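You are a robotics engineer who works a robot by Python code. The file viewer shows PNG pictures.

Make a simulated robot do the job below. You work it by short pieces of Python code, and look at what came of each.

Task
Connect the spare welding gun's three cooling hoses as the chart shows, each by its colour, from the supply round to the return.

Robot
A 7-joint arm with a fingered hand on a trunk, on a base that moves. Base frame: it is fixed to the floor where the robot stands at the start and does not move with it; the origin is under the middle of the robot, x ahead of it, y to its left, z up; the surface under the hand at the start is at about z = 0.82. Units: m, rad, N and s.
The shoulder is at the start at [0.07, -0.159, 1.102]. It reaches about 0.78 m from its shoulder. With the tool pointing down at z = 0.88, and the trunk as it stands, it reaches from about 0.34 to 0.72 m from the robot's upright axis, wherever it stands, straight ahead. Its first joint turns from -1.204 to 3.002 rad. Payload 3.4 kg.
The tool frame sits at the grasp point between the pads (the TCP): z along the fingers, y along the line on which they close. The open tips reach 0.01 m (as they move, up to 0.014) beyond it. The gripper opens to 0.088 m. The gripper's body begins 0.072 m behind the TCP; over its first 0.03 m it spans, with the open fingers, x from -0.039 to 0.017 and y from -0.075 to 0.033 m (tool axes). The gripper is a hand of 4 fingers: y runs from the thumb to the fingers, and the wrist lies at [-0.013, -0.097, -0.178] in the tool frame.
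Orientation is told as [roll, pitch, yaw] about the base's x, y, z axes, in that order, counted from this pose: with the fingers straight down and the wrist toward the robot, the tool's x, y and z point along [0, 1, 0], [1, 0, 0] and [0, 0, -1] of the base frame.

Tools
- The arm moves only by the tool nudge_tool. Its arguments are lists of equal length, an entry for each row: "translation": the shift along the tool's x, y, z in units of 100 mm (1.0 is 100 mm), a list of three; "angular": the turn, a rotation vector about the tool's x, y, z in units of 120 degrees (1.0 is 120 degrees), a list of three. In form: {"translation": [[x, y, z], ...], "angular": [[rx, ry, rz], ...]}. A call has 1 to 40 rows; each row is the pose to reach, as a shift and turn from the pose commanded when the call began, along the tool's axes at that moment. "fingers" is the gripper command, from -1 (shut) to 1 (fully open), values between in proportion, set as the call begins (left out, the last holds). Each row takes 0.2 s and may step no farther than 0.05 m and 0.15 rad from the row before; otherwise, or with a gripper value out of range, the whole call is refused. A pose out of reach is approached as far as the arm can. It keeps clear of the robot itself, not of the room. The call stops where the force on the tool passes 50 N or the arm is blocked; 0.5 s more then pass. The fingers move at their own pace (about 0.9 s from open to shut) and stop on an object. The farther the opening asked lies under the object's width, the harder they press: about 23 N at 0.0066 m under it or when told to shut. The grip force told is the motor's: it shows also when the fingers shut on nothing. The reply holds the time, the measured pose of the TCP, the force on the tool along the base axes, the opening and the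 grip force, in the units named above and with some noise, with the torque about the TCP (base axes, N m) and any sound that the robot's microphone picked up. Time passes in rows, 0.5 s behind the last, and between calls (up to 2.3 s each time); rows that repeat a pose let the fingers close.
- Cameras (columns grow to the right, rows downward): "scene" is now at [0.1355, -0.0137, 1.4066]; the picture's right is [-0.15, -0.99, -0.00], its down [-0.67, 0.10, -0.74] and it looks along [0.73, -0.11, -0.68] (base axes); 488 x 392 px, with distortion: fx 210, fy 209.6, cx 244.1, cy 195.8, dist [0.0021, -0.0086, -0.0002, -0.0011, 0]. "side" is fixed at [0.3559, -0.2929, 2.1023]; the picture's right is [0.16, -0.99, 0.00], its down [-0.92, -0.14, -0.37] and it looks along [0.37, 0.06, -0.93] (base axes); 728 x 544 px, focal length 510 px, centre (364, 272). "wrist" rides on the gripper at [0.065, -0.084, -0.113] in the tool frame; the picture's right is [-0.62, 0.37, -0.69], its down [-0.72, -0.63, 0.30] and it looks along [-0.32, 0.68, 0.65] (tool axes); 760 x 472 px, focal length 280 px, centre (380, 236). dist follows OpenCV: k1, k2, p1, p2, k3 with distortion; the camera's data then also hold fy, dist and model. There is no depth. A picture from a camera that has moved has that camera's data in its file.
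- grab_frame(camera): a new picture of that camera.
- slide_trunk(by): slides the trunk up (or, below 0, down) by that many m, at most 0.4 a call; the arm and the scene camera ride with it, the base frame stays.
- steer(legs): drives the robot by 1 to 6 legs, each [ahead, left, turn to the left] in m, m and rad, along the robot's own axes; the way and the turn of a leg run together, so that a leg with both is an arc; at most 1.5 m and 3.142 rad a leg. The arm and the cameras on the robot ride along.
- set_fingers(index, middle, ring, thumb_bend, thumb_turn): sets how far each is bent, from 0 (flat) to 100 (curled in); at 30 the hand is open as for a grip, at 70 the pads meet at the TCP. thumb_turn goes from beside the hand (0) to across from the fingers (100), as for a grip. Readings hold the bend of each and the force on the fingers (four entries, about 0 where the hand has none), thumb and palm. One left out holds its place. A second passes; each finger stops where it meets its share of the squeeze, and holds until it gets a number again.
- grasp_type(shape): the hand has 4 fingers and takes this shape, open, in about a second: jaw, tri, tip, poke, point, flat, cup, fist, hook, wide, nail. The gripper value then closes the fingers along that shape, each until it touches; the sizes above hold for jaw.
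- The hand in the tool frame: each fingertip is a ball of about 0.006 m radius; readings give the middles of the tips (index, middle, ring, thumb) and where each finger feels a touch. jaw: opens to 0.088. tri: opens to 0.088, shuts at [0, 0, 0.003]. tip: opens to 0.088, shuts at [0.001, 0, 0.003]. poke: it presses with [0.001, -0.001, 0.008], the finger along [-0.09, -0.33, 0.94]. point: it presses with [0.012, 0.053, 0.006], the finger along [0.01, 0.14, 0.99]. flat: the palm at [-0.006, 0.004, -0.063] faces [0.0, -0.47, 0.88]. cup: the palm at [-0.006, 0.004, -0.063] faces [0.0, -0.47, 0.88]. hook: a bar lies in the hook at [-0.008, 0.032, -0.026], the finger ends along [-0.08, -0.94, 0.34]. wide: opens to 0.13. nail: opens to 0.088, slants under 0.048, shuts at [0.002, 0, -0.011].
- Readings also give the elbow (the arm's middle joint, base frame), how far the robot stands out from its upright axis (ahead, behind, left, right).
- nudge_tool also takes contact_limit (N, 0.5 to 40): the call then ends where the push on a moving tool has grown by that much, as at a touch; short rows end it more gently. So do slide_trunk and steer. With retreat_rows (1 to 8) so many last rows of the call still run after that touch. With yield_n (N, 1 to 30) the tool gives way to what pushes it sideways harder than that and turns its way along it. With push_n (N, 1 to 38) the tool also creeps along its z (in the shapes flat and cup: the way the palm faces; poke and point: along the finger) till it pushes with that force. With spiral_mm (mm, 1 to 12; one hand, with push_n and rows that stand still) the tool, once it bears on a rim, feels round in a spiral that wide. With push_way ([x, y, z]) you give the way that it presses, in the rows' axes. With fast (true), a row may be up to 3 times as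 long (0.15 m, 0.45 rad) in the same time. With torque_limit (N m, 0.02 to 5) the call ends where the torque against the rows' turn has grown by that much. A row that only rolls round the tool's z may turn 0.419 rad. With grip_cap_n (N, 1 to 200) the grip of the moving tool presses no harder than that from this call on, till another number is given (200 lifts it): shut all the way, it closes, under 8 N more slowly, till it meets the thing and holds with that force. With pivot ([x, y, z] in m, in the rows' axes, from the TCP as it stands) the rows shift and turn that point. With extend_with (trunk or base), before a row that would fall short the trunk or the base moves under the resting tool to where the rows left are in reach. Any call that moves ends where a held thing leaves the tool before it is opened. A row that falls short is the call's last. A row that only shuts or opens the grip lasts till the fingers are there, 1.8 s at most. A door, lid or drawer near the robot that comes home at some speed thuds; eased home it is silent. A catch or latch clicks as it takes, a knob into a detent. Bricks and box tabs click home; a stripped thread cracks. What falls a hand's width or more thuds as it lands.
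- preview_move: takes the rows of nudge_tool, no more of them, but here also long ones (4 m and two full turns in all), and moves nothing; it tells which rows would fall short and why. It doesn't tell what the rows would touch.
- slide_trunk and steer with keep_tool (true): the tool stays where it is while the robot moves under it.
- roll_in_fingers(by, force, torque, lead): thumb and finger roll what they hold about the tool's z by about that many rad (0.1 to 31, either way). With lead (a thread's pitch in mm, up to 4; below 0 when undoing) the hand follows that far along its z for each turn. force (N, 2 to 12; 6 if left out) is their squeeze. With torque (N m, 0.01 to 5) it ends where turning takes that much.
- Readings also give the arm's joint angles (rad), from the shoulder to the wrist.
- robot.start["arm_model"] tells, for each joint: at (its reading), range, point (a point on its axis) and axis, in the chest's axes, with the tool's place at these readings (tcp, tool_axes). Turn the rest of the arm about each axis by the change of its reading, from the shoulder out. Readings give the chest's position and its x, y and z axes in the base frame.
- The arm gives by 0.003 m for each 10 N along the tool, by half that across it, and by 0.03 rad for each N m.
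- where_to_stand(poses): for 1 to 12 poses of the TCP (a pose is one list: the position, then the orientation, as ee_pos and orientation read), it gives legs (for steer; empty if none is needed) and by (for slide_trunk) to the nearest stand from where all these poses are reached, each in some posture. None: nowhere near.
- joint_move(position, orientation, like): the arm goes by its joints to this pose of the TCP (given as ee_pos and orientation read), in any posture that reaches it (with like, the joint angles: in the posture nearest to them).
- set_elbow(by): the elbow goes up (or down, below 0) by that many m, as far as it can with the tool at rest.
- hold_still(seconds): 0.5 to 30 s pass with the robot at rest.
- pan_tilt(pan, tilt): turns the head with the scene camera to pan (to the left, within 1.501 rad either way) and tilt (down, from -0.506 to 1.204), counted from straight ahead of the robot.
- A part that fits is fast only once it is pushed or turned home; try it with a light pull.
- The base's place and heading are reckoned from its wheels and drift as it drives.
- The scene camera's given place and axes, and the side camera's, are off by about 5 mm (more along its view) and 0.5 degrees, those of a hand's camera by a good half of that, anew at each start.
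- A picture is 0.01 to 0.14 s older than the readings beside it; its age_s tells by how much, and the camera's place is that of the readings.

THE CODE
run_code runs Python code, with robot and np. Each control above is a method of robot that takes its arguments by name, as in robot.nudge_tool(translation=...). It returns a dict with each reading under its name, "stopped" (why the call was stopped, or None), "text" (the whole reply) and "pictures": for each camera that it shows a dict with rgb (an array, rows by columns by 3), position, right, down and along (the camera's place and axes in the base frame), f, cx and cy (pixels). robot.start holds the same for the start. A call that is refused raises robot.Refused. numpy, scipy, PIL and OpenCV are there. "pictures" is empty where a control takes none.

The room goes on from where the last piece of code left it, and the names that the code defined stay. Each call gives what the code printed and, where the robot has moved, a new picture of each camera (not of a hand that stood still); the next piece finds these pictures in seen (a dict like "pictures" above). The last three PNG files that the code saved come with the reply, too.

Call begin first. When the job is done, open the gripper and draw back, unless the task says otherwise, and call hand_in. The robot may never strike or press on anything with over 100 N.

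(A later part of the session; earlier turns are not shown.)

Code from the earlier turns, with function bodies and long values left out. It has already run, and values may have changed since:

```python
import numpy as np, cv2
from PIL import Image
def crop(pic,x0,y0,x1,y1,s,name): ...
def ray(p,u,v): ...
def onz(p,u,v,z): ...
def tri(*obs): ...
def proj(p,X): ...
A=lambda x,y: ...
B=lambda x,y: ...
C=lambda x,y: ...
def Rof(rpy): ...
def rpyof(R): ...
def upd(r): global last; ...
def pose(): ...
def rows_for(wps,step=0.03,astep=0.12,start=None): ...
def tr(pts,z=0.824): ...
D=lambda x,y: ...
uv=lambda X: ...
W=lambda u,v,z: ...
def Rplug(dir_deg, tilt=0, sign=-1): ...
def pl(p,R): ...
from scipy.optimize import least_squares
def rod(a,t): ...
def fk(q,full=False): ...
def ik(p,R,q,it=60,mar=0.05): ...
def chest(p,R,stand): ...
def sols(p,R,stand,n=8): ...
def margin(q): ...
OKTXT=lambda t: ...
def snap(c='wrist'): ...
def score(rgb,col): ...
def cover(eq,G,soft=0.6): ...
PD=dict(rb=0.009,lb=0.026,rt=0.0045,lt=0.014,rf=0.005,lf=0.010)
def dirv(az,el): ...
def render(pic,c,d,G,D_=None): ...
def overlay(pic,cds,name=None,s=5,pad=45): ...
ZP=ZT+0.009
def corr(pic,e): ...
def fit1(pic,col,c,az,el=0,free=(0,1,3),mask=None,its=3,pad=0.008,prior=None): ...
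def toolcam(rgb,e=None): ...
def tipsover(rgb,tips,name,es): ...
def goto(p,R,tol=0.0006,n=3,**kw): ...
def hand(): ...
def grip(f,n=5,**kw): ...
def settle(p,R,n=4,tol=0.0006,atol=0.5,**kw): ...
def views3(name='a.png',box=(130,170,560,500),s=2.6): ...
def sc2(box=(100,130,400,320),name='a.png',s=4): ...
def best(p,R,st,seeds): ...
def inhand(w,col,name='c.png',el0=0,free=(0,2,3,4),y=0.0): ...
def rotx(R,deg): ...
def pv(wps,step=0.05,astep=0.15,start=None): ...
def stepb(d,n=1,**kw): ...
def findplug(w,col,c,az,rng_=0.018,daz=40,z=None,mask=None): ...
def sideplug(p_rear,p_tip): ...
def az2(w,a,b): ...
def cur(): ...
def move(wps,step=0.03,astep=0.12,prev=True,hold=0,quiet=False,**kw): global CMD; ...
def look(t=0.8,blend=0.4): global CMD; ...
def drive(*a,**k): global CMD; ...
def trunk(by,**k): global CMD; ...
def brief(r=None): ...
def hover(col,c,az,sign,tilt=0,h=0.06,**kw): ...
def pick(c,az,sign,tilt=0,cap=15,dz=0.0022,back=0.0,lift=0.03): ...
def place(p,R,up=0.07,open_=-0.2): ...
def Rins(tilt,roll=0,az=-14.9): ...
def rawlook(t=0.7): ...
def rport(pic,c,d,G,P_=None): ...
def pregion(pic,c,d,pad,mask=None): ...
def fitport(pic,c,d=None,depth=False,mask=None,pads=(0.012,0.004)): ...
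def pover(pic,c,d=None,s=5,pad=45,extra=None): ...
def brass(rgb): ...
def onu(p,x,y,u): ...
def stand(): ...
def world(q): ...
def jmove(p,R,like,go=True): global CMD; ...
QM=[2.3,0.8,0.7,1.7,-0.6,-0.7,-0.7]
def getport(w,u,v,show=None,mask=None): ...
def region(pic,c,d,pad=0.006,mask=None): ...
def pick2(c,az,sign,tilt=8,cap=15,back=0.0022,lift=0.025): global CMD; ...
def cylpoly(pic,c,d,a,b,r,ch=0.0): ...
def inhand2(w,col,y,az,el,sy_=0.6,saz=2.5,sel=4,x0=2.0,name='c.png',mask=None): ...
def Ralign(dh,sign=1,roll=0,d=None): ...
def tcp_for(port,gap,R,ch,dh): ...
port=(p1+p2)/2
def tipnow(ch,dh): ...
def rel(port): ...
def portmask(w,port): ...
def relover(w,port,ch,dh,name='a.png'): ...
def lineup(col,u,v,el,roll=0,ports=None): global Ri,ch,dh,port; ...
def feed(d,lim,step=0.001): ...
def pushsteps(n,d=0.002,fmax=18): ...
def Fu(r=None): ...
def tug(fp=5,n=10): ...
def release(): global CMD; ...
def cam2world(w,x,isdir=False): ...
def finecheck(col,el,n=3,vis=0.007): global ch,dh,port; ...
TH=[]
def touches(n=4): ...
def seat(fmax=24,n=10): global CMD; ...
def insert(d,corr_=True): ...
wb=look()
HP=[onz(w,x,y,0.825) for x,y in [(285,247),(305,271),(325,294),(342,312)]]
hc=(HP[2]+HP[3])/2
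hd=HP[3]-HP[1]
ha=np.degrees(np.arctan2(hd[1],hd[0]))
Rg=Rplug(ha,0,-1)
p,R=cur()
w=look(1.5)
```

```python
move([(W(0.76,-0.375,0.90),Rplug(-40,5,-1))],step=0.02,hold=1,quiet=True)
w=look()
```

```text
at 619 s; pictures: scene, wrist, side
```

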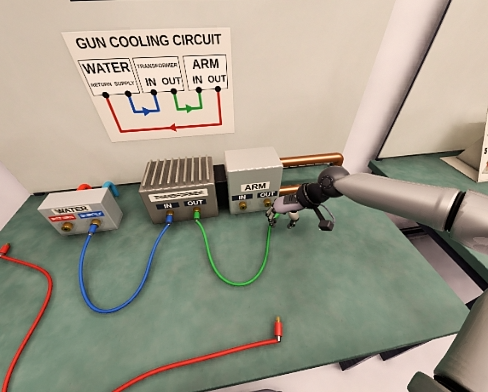

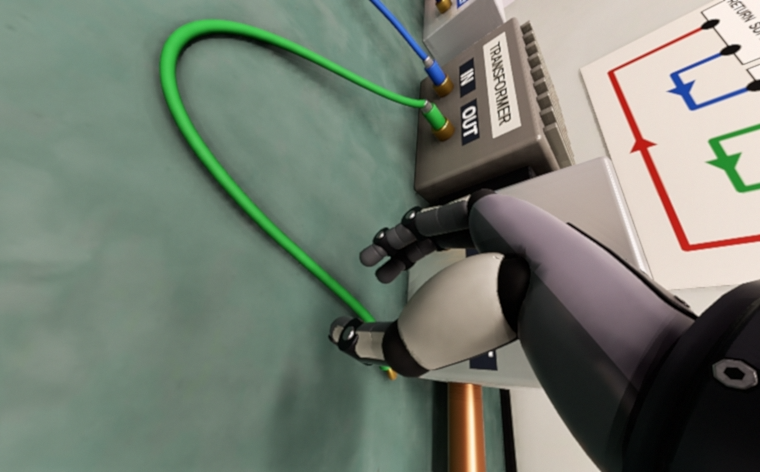

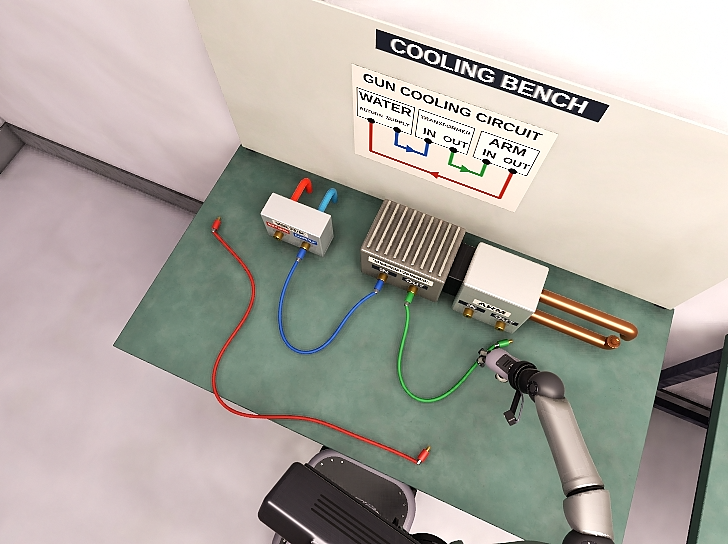

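```python
HP=[onz(w,x,y,0.8255) for x,y in [(270,229),(300,255),(330,281),(355,304),(368,319)]]
print(np.array([uv(h) for h in HP]))
hc=(HP[1]+HP[2])/2;hd=HP[3]-HP[0];ha=np.degrees(np.arctan2(hd[1],hd[0]));print(uv(hc),ha)
Rg=Rplug(ha,0,-1);hc[2]=0
move([(hc+[0,0,0.842],Rg)],step=0.01,hold=1,fingers=-0.45);look(0.5)
move([(hc+[0,0,0.825],Rg)],step=0.002,contact_limit=3.5)
upd(robot.hold_still(seconds=0.5));CMD=None
grip(-1,7,grip_cap_n=8);hand()
p,R=cur();move([(p+W(-0.005,0,0.01),R)],step=0.004,hold=1,quiet=True)
move([(W(0.72,-0.345,0.842),Rplug(-10,0,-1)),(W(0.645,-0.335,0.841),Rplug(-5,0,-1))],step=0.008,astep=0.08,hold=1);hand()
```

```text
[[ 0.7297 -0.3307  0.8255]
 [ 0.7568 -0.3395  0.8255]
 [ 0.7878 -0.3495  0.8255]
 [ 0.8176 -0.3602  0.8255]
 [ 0.835  -0.3687  0.8255]]
[ 0.7723 -0.3445  0.8255] -33.41316750362952
t 621.1 uvz [ 0.7709 -0.3449  0.8408] rpy [-0.1  0.4 56.7] F [-0.4  0.7  0.4] T [-0.02, 0.02, 0.01] w 0.0236 g 0.0 stop None
t 623.8 uvz [ 0.7725 -0.3437  0.8302] rpy [ 0.   0.3 56.7] F [-0.3 -0.6  0.8] T [-0.02, -0.02, -0.03] w 0.0236 g 0.0 stop stopped in row 9: the force on the tool changed by as much as was asked; the commanded pose now lies on the row's line, as far along as the tool got
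t 626.3 uvz [ 0.7713 -0.3441  0.8319] rpy [ 0.1 -0.2 56.7] F [-0.2 -0.3  3.7] T [0.0, 0.04, 0.02] w 0.0002 g 7.7 stop None
tips [[0.0069, 0.0034, 0.0044], [-0.0079, 0.0044, 0.0053], [-0.0211, -0.0066, -0.0481], [-0.0003, -0.0105, 0.0042]] ff [0.0, 0.1, 0.0, 0.1, 0.0, 0.0] touch None q [1.974, 0.874, 0.831, 1.583, -0.679, -0.731, -1.075]
t 631.3 uvz [ 0.6478 -0.3349  0.8391] rpy [-0.2  0.5 84.9] F [-0.3 -0.3 -0.3] T [0.01, 0.0, -0.02] w 0.0002 g 8.4 stop None
tips [[0.0082, 0.0059, 0.005], [-0.006, 0.0031, 0.0042], [-0.0216, -0.0041, -0.0557], [0.0008, -0.0104, 0.0045]] ff [0.0, 0.0, 0.0, 0.1, 0.1, 0.0] touch None q [2.112, 1.089, 0.784, 1.977, -0.798, -0.927, -1.306]
at 631 s; pictures: scene, wrist, side
```

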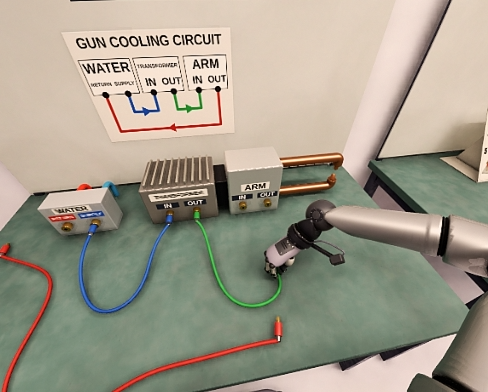

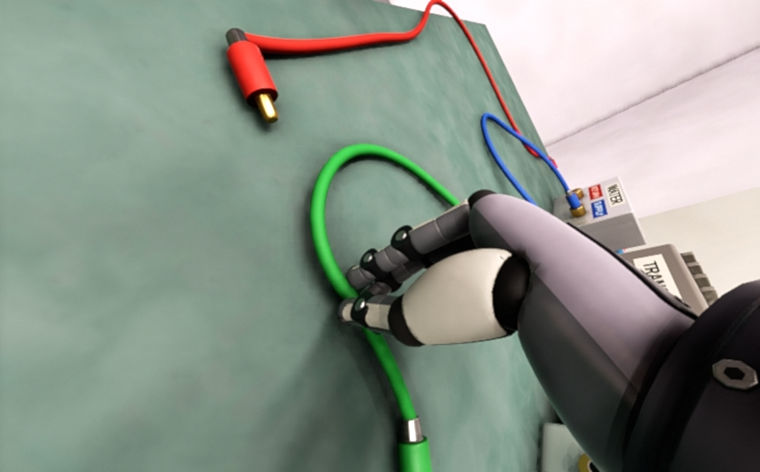

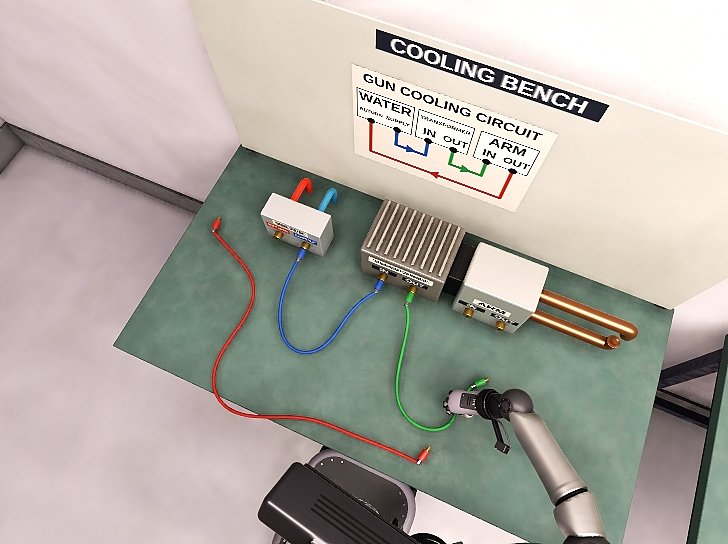

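```python
p,R=cur();move([(p+[0,0,-0.006],R)],step=0.004,quiet=True,contact_limit=3)
grip(-0.3,4)
p,R=cur();move([(p+[0,0,0.06],R)],step=0.012,hold=2,quiet=True)
w=look(2.0);crop(snap('side'),430,330,520,410,10,'a.png')
```

```text
t 633.8 uvz [ 0.6468 -0.335   0.8347] rpy [ 0.   0.4 84.9] F [ 0.2 -0.1  0.3] T [0.04, -0.01, 0.0] w 0.0325 g 0.1 stop None
at 638 s; pictures: scene, wrist, side, a.png
```

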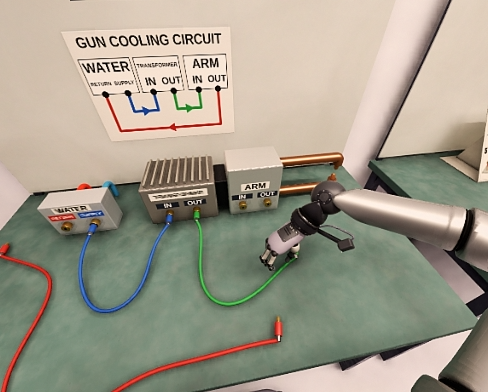

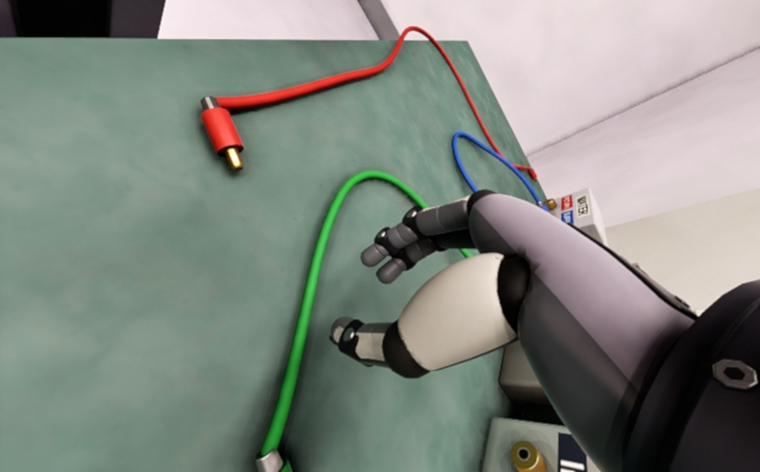

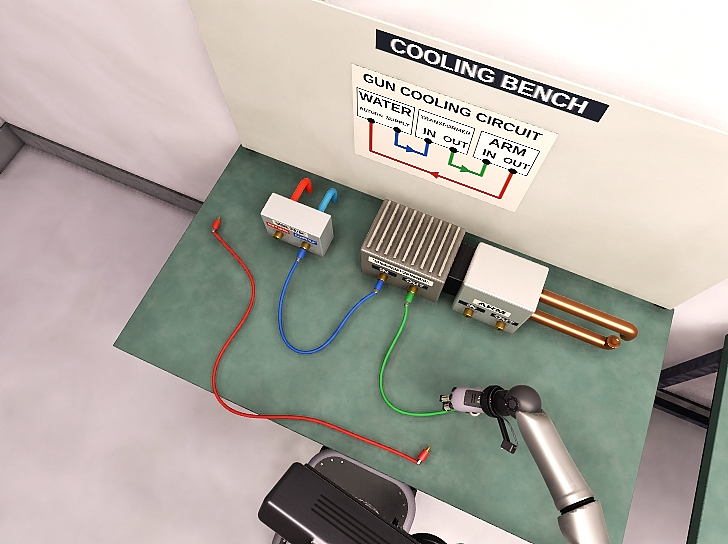

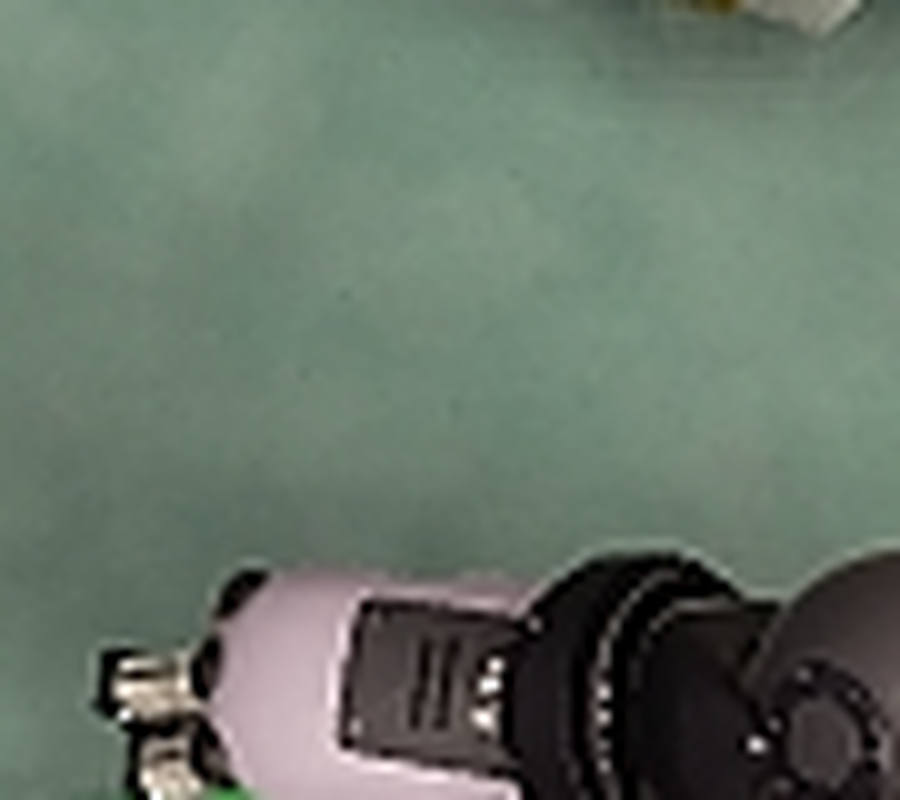

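```python
f_=onz(w,268,462,ZP);print(uv(f_))
c0=f_+0.018*dirv(np.radians(-50),0)
move([(c0+W(0.01,0.0,0.075),Rplug(-50,13,-1))],step=0.02,hold=1,quiet=True)
w=look();c,az=findplug(w,'g',c0,-50,daz=56);overlay(w,[(c,dirv(np.radians(az),0))],'b.png',s=5,pad=60)
c,az=hover('g',c,az,-1,tilt=13)
```

```text
[ 0.691  -0.4055  0.8297]
plug g uv [ 0.706  -0.4085  0.8297] az -33.1 score 1.55 rms 0.085
plug g uv [ 0.708  -0.4097  0.8297] az -33.1 score 1.59 rms 0.071
at 643 s; pictures: scene, wrist, side, b.png
```

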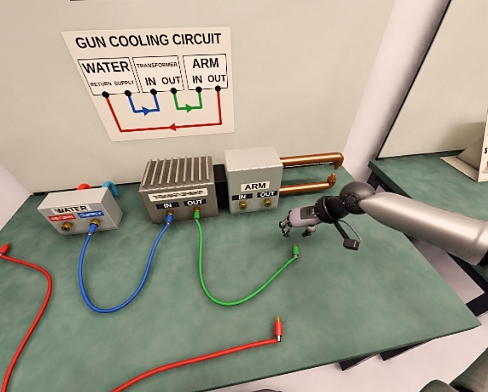

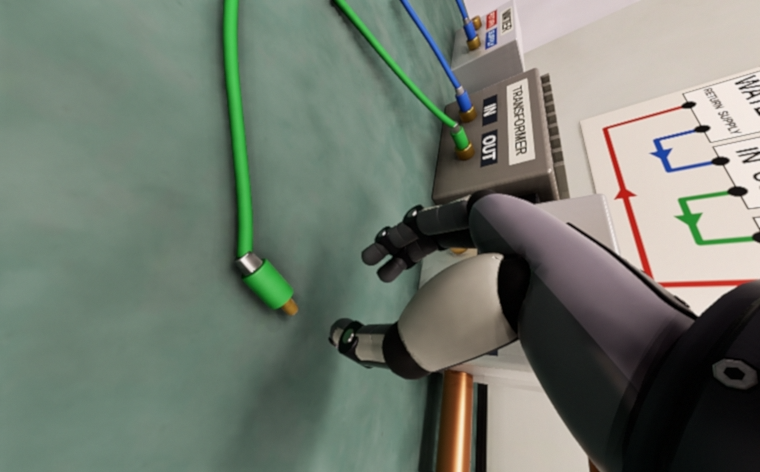

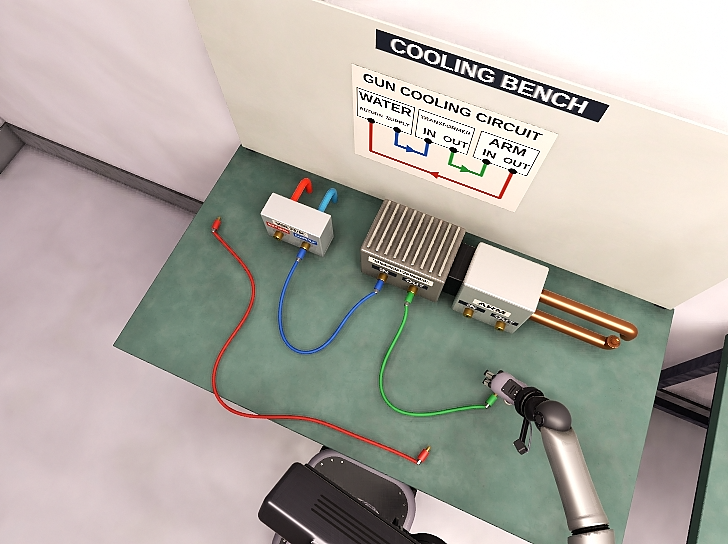

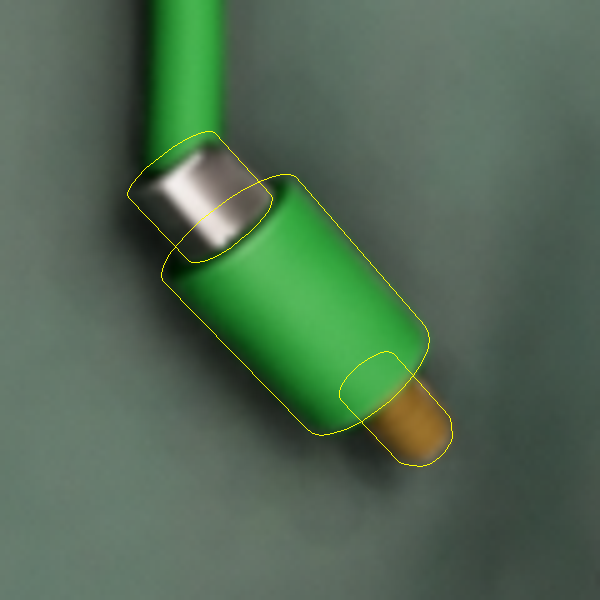

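```python
TH.clear()
pick2(c,az,-1,tilt=13,cap=13,back=0.002,lift=0.03)
y,a=touches(6);w=look();ch,dh=inhand2(w,'g',y,180+a,13,0.1,0.3,6,x0=-2);crop(w,300,230,430,340,8,'b.png')
```

```text
t 647.4 uvz [ 0.7059 -0.41    0.8318] rpy [-12.9   0.1  56.8] F [-0.5 -0.6 -0.5] T [-0.01, -0.02, -0.02] w 0.0285 g 0.0 stop stopped in row 6: the force on the tool changed by as much as was asked; the commanded pose now lies on the row's line, as far along as the tool got
at [ 0.6 -1.1  2.2] F [-0.09, -0.19, 0.05]
t 650.1 uvz [ 0.7059 -0.41    0.832 ] rpy [-12.9   0.1  56.8] F [-0.1  0.  -0. ] T [-0.01, -0.01, 0.0] w 0.0126 g 12.6 stop None
tips [[0.0068, 0.0113, 0.0027], [-0.0068, 0.0109, 0.0032], [-0.021, -0.0055, -0.0528], [0.0005, -0.013, 0.0019]] ff [6.6, 5.2, 0.0, 0.1, 11.5, 0.1] touch [[0.0068, 0.0076, 0.0031], [-0.007, 0.0074, 0.0038], None, [-0.0002, -0.0092, 0.0024]] q [2.271, 1.312, 0.616, 2.0, -1.15, -0.648, -0.963]
t 652.0 uvz [ 0.7059 -0.4095  0.862 ] rpy [-12.9   0.1  56.8] F [-0.1  1.1  0.1] T [0.0, 0.01, 0.0] w 0.0125 g 12.6 stop None
tips [[0.007, 0.0107, 0.0033], [-0.0068, 0.0109, 0.0032], [-0.0208, -0.0037, -0.0548], [0.0005, -0.013, 0.0019]] ff [6.1, 5.1, 0.1, 0.0, 11.3, 0.1] touch [[0.0072, 0.0082, 0.0031], [-0.0069, 0.0078, 0.0036], None, [-0.0001, -0.0087, 0.0025]] q [2.353, 1.335, 0.634, 2.014, -1.143, -0.737, -0.927]
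touch [[7.2, 7.8, 3.1], [-6.8, 8.0, 4.0], [0.0, -9.0, 2.2]] y -0.56 az -0.7 n 6
in hand [  0.4  -0.4   3.5 179.7  20.1] tip [-25.   -0.2  12.8] rms 0.138
at 656 s; pictures: scene, wrist, side, c.png, b.png
```

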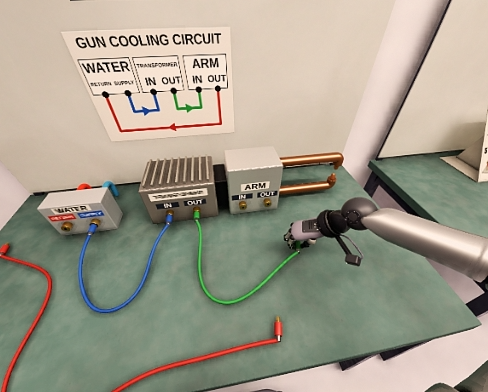

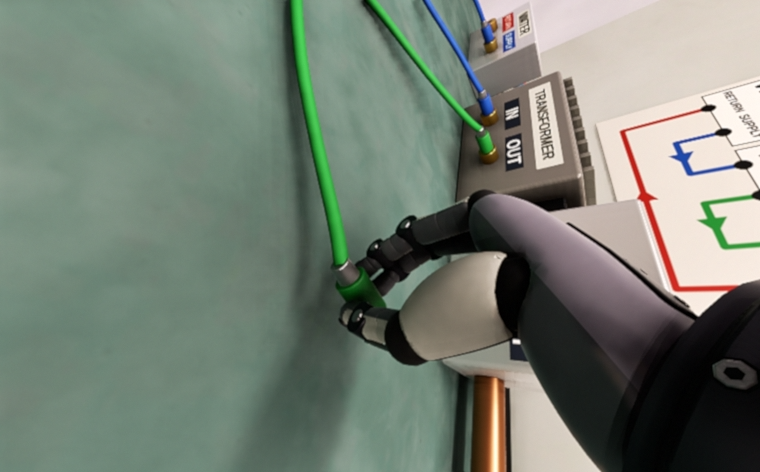

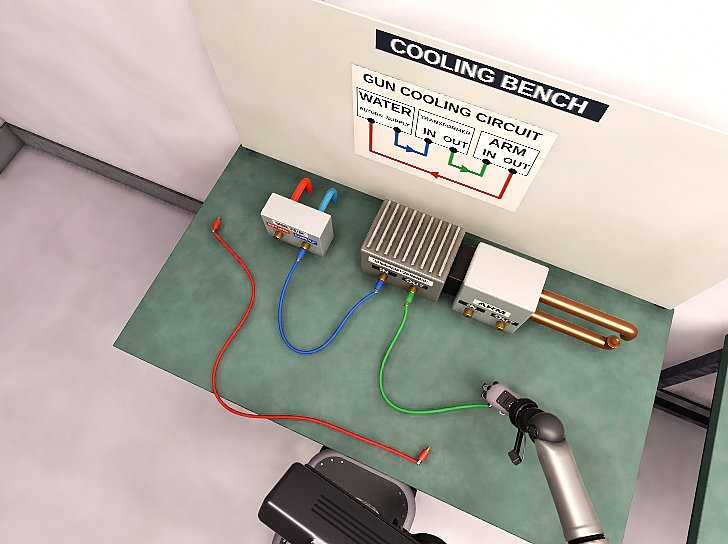

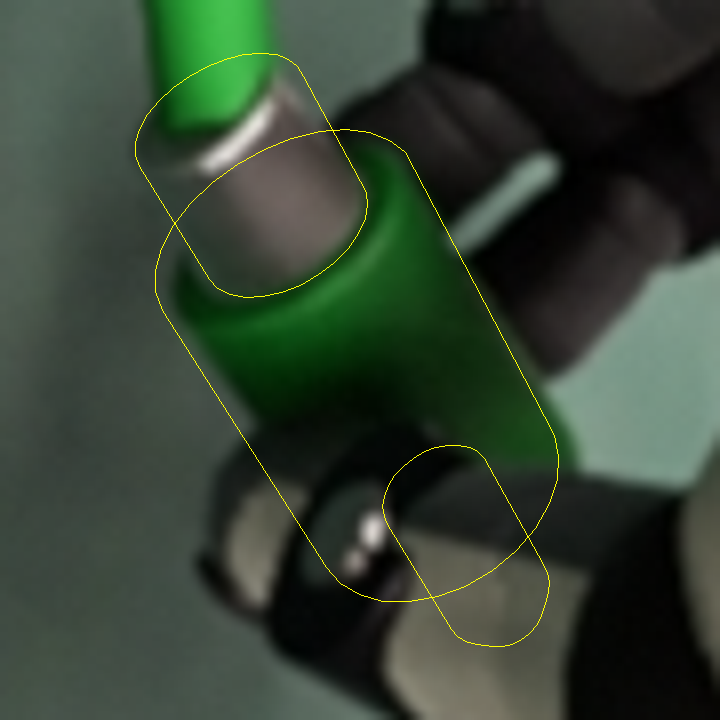

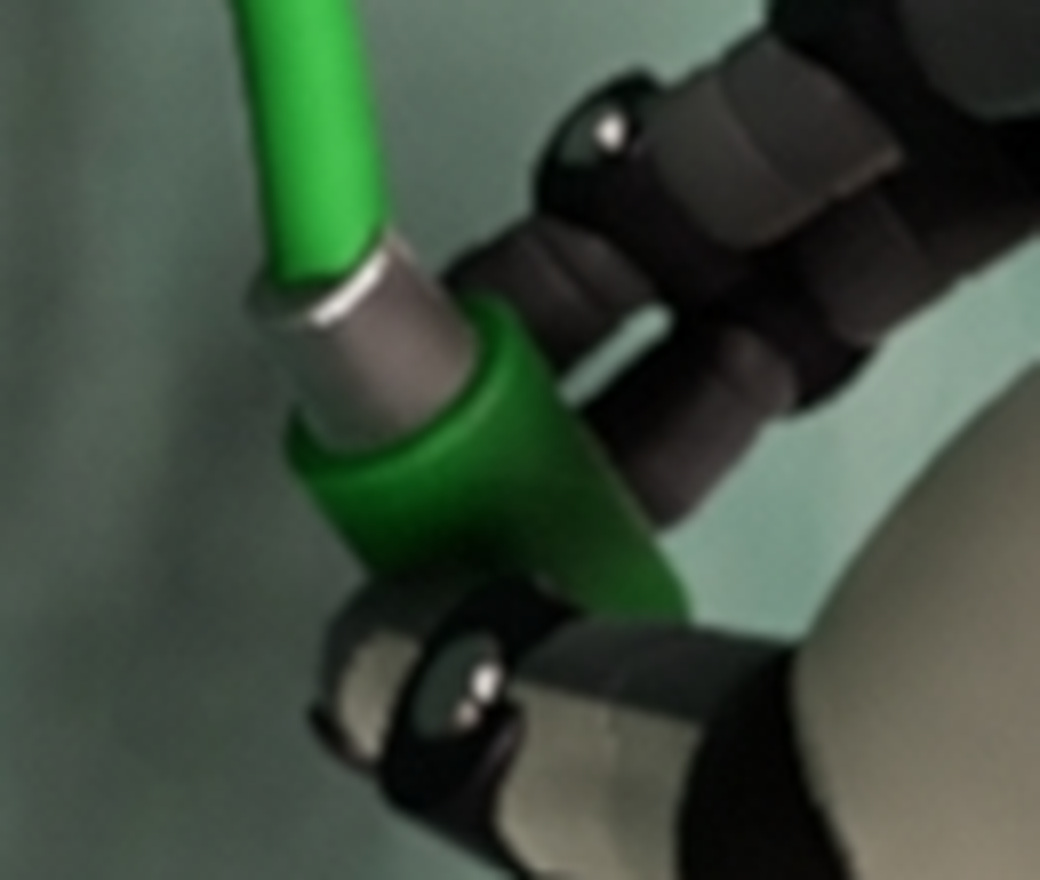

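```python
def edgefit(w,body,fer,y,az,el,x0,name='c.png',org=(300,230),sc_=8):
    tc=toolcam(w['rgb']);Bp=np.array(body)/sc_+org;Fp=np.array(fer)/sc_+org
    def res(x):
        c=x[:3]/1000;d=dirv(*np.radians(x[3:5]))
        e1=cylpoly(tc,c,d,-0.013,0.013,x[5]/1000)[1];e2=cylpoly(tc,c,d,-0.023,-0.013,x[6]/1000)[1]
        return np.r_[(Bp@e1[:,:2].T+e1[:,2]).max(1)/0.4,(Fp@e2[:,:2].T+e2[:,2]).max(1)/0.6,(x[1]-y)/0.3,(x[3]-az)/1.0,(x[4]-el)/8,(x[5]-8.8)/0.4,(x[6]-5.3)/0.5]
    o=least_squares(lambda q:res(q-100),np.array([x0,y,2,az,el,8.8,5.3])+100,diff_step=1e-4);x=o.x-100
    c=x[:3]/1000;d=dirv(*np.radians(x[3:5]));overlay(tc,[(c,d)],name,s=8)
    print(np.round(x,1),'sd',np.round(np.sqrt(np.diag(np.linalg.inv(o.jac.T@o.jac))),1),'tip',np.round((c+0.027*d)*1000,1),'res',np.round(o.fun,1));return c,d
ch,dh=edgefit(w,[(522,325),(562,395),(602,455),(660,545),(682,585),(689,612),(290,462),(330,520),(365,568),(490,294),(287,435)],[(398,238),(465,322),(254,315),(295,400)],y,180+a,13,-1.5)
```

```text
[ -0.3  -0.5   2.2 178.8  15.9   8.4   5.3] sd [0.3 0.3 0.4 0.9 0.9 0.1 0.1] tip [-26.3   0.    9.6] res [ 0.4 -0.6 -0.   0.3 -0.4 -0.3 -0.2 -0.1 -0.   1.1 -0.5 -1.5  0.7 -1.   1.6  0.2 -0.5  0.4 -1.   0. ]
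at 656 s; pictures: c.png
```

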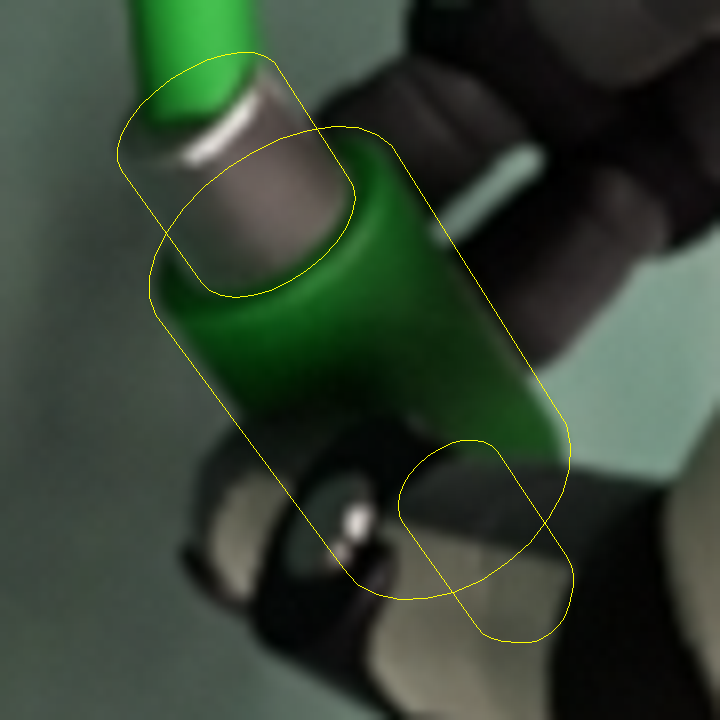

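```python
PD.update(rb=0.0086,rf=0.0053)
ch=np.array([-0.5,-0.5,2.2])/1000;dh=dirv(np.radians(179.1),np.radians(15.2))
Ri=Ralign(dh,-1,-15);print(np.degrees(rpyof(Ri)))
HM2=np.zeros((472,760),'uint8');cv2.fillPoly(HM2,[np.array([(325,262),(345,250),(366,243),(402,213),(470,190),(500,186),(760,290),(760,472),(600,472),(520,345),(400,372),(334,325)],np.int32)],1);HM2=HM2.astype(bool)
AINs=[];ims=[]
for u,v,z in [(0.76,-0.37,0.885),(0.795,-0.345,0.875),(0.81,-0.335,0.89)]:
    move([(W(u,v,z),Ri)],step=0.01,astep=0.08,hold=1,quiet=True,contact_limit=5)
    w=look();q=getport(w,0.870,-0.281,None,HM2);AINs.append(q);ims.append(pover(w,q,s=5))
Image.fromarray(np.hstack(ims)).save('a.png');hand()
pt=np.mean(AINs,0)
pv([(tcp_for(pt,0.03,Ri,ch,dh),Ri),(tcp_for(pt,-0.03,Ri,ch,dh),Ri)],start=cur())
```

```text
[-15.4326  14.8824  74.2013]
numpy/_core/fromnumeric.py:3860: RuntimeWarning: Mean of empty slice.
  return _methods._mean(a, axis=axis, dtype=dtype,
numpy/_core/_methods.py:144: RuntimeWarning: invalid value encountered in scalar divide
  ret = ret.dtype.type(ret / rcount)
port [ 0.87   -0.281   0.8712] nan
port [ 0.87   -0.281   0.8712] nan
port [ 0.87   -0.281   0.8712] nan
tips [[0.0068, 0.0112, 0.0027], [-0.0068, 0.0109, 0.0032], [-0.0208, -0.0024, -0.0547], [0.0005, -0.013, 0.0019]] ff [5.9, 4.8, 0.0, 0.1, 10.8, 0.1] touch [[0.0064, 0.0078, 0.0025], [-0.0067, 0.0072, 0.004], None, [0.0001, -0.0093, 0.0031]] q [2.107, 0.703, 0.855, 1.532, -0.892, -0.864, -1.187]
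4 every row is in reach
at 665 s; pictures: scene, wrist, side, a.png
```

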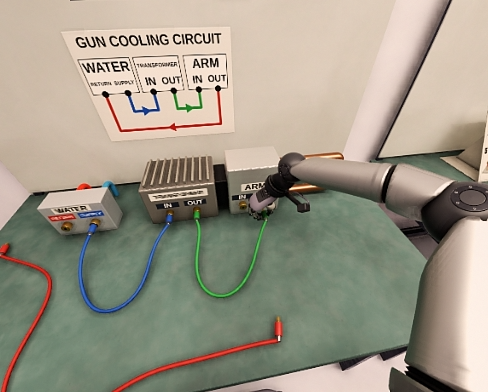

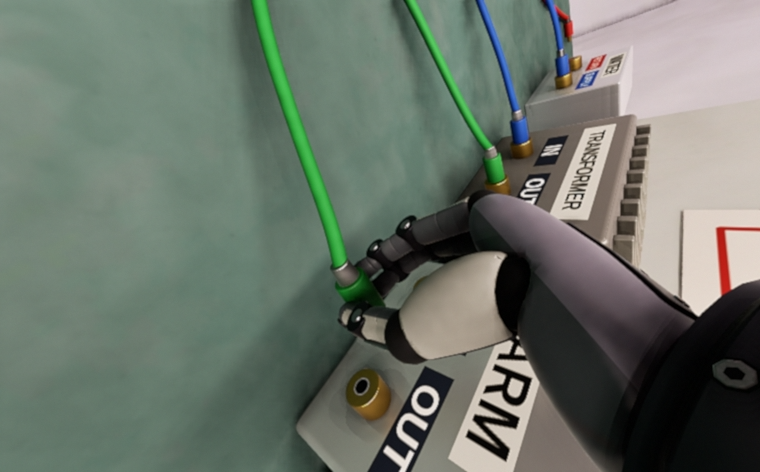

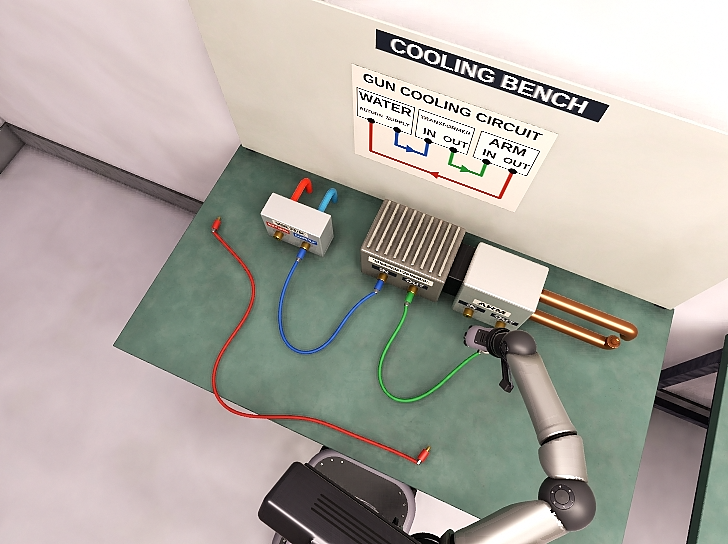

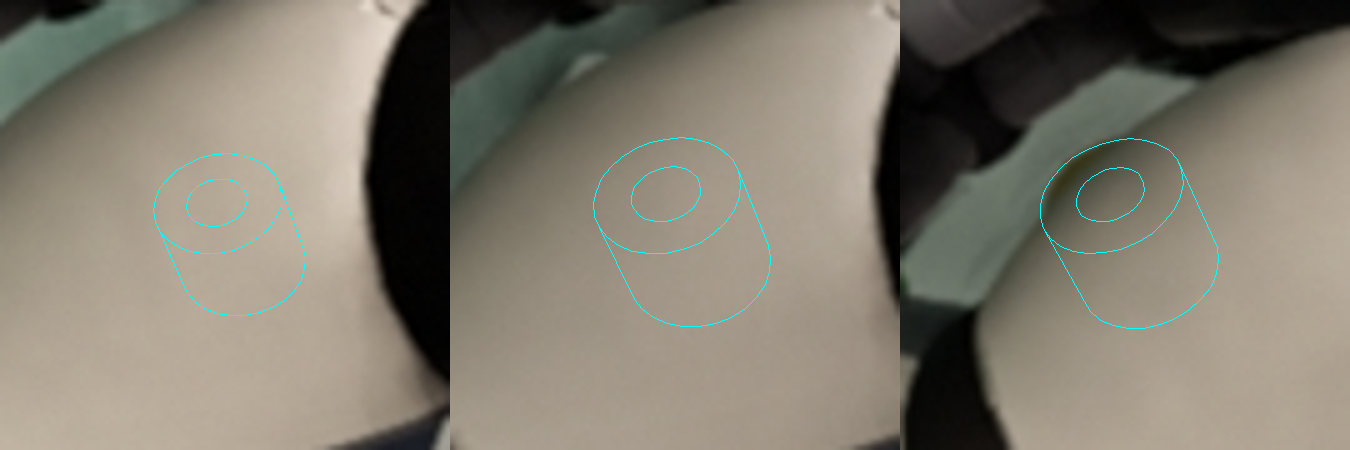

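```python
AOUTs=[getport(w,0.870,-0.365,None,HM2)];AINs=[];ims=[]
for u,v,z in [(0.81,-0.25,0.89),(0.805,-0.24,0.88),(0.80,-0.262,0.895)]:
    move([(W(u,v,z),Ri)],step=0.01,astep=0.08,hold=1,quiet=True,contact_limit=5)
    w=look();q=getport(w,0.870,-0.281,None,HM2);AINs.append(q);ims.append(pover(w,q,s=5))
    Rr=pose();print('   cam-ee',np.round(uv(w['position']-(Rr[0]+Rr[1]@toolcam(None)['position']))*1000,1),'cmd-ee',np.round(uv(cur()[0]-Rr[0])*1000,1))
Image.fromarray(np.hstack(ims)).save('a.png');hand();crop(w,300,230,430,340,8,'b.png')
```

```text
port [ 0.8715 -0.3644  0.8712] 0.143
port [ 0.8701 -0.2804  0.8712] 0.153
   cam-ee [-0.5 -0.6  0.2] cmd-ee [0.4 0.1 0.1]
port [ 0.8721 -0.2812  0.8712] 0.161
   cam-ee [-1.  -1.3  1. ] cmd-ee [-0.4  0.4  0.2]
port [ 0.8721 -0.2801  0.8712] 0.164
   cam-ee [ 0.3 -1.3  0.2] cmd-ee [ 0.8 -0.2  0.3]
tips [[0.0068, 0.0112, 0.0027], [-0.0076, 0.0106, 0.0033], [-0.0208, -0.0024, -0.0547], [0.0005, -0.013, 0.0019]] ff [6.1, 5.0, 0.1, 0.0, 11.1, 0.0] touch [[0.0066, 0.0079, 0.0032], [-0.0069, 0.0069, 0.0036], None, [-0.0001, -0.0091, 0.003]] q [2.126, 0.548, 0.871, 1.578, -0.908, -0.791, -0.998]
at 674 s; pictures: scene, wrist, side, a.png, b.png
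```

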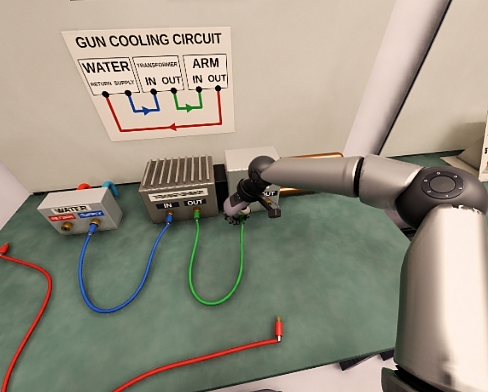

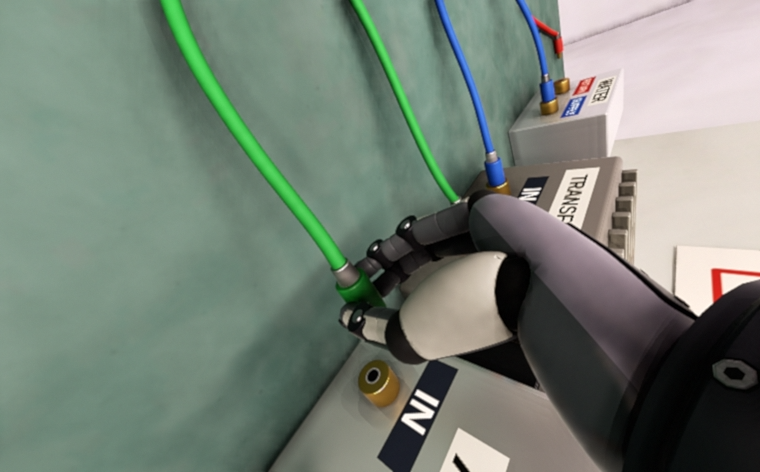

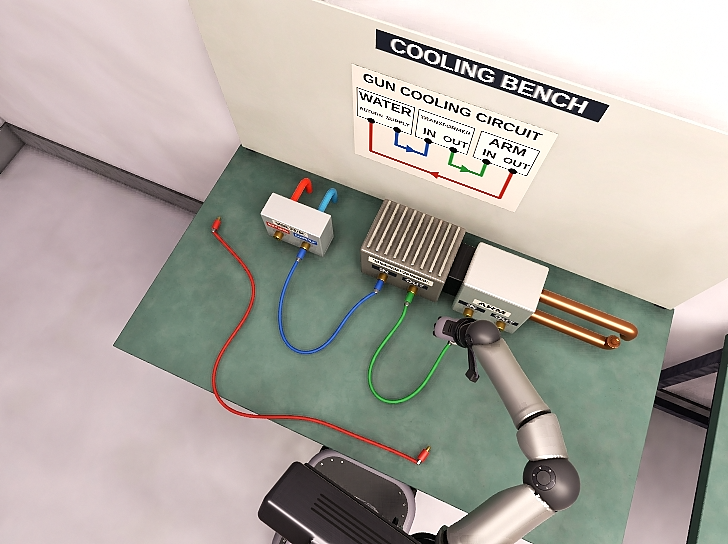

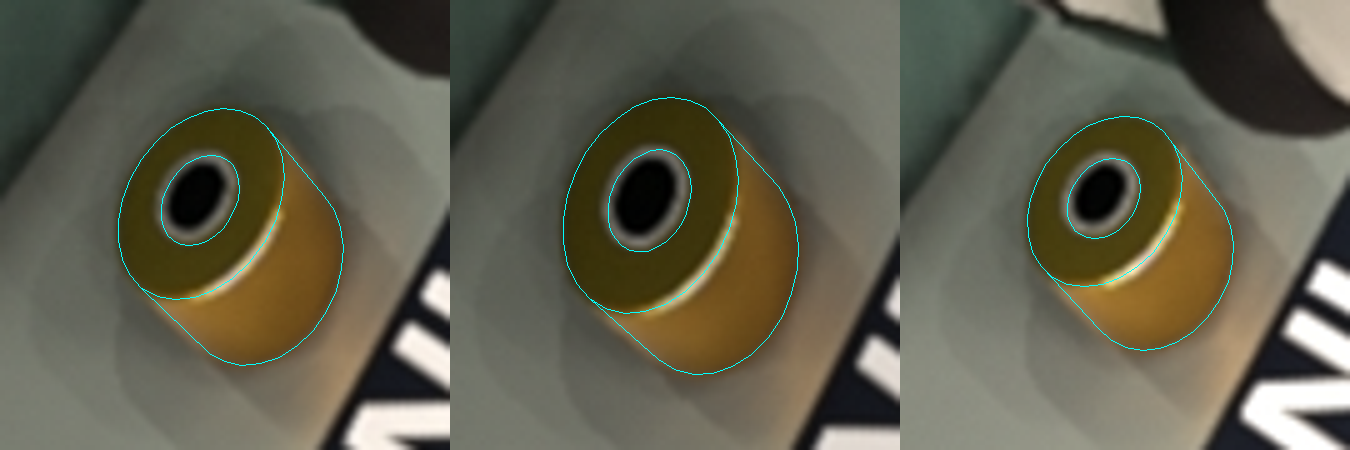

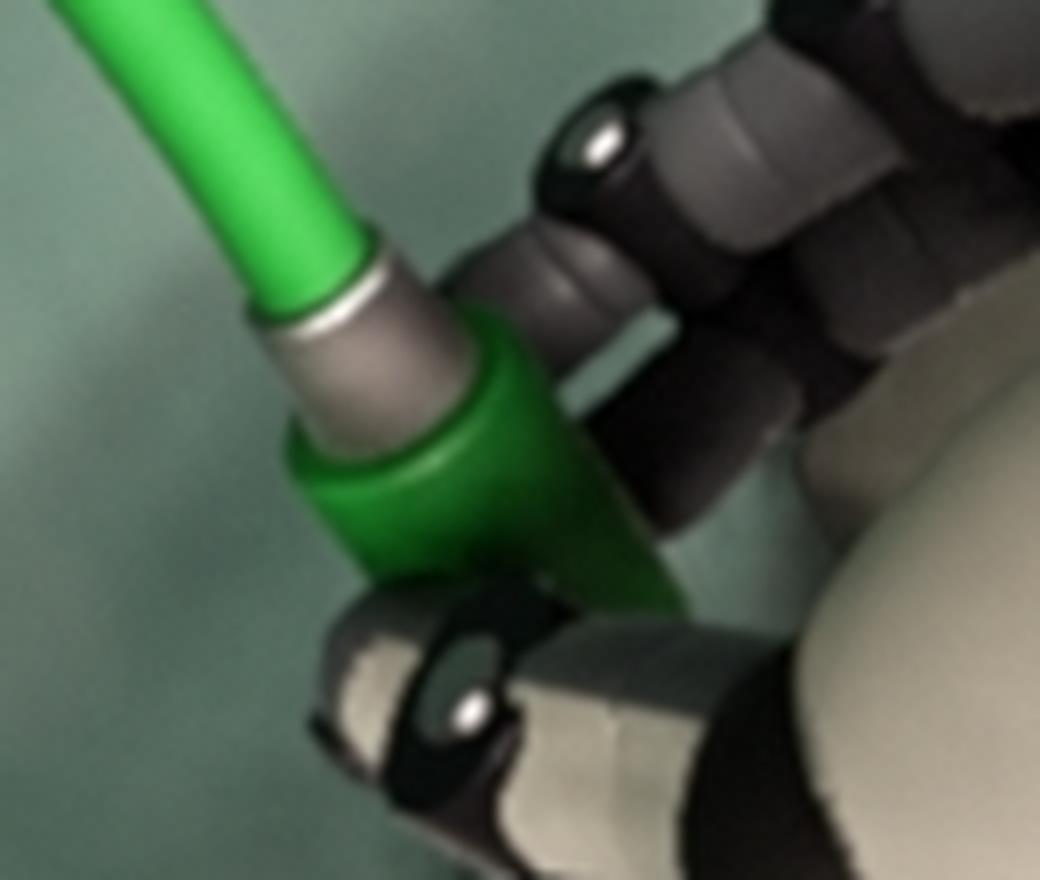

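```python
print(AINs, np.mean(AINs,0), [uv(a) for a in AINs])
print(port, ch, dh)
print(uv(cur()[0]))
```

```text
[array([ 0.7688, -0.4947,  0.8712]), array([ 0.7705, -0.496 ,  0.8712]), array([ 0.7707, -0.495 ,  0.8712])] [ 0.77   -0.4952  0.8712] [array([ 0.8701, -0.2804,  0.8712]), array([ 0.8721, -0.2812,  0.8712]), array([ 0.8721, -0.2801,  0.8712])]
[ 0.8069 -0.3485  0.8712] [-0.0005 -0.0005  0.0022] [-0.9649  0.0152  0.2622]
[ 0.7995 -0.2618  0.8948]
at 674 s; pictures: none, as the robot has not moved
```

```python
port=np.mean(AINs,0)
print(uv(tcp_for(port,0.025,Ri,ch,dh)))
move([(tcp_for(port,0.025,Ri,ch,dh),Ri)],step=0.006,contact_limit=4,hold=2)
w=look();print(rel(port))
crop(w,200,150,520,400,3,'a.png')
crop(w,300,230,430,340,8,'b.png')
```

```text
[ 0.8184 -0.2795  0.873 ]
t 676.5 uvz [ 0.819  -0.2778  0.8736] rpy [-15.5  14.7  74.6] F [-0.   0.1 -0.2] T [0.01, -0.01, -0.01] w 0.0118 g 13.0 stop None
[-24.5   2.2   0.6]
at 677 s; pictures: scene, wrist, side, a.png, b.png
```

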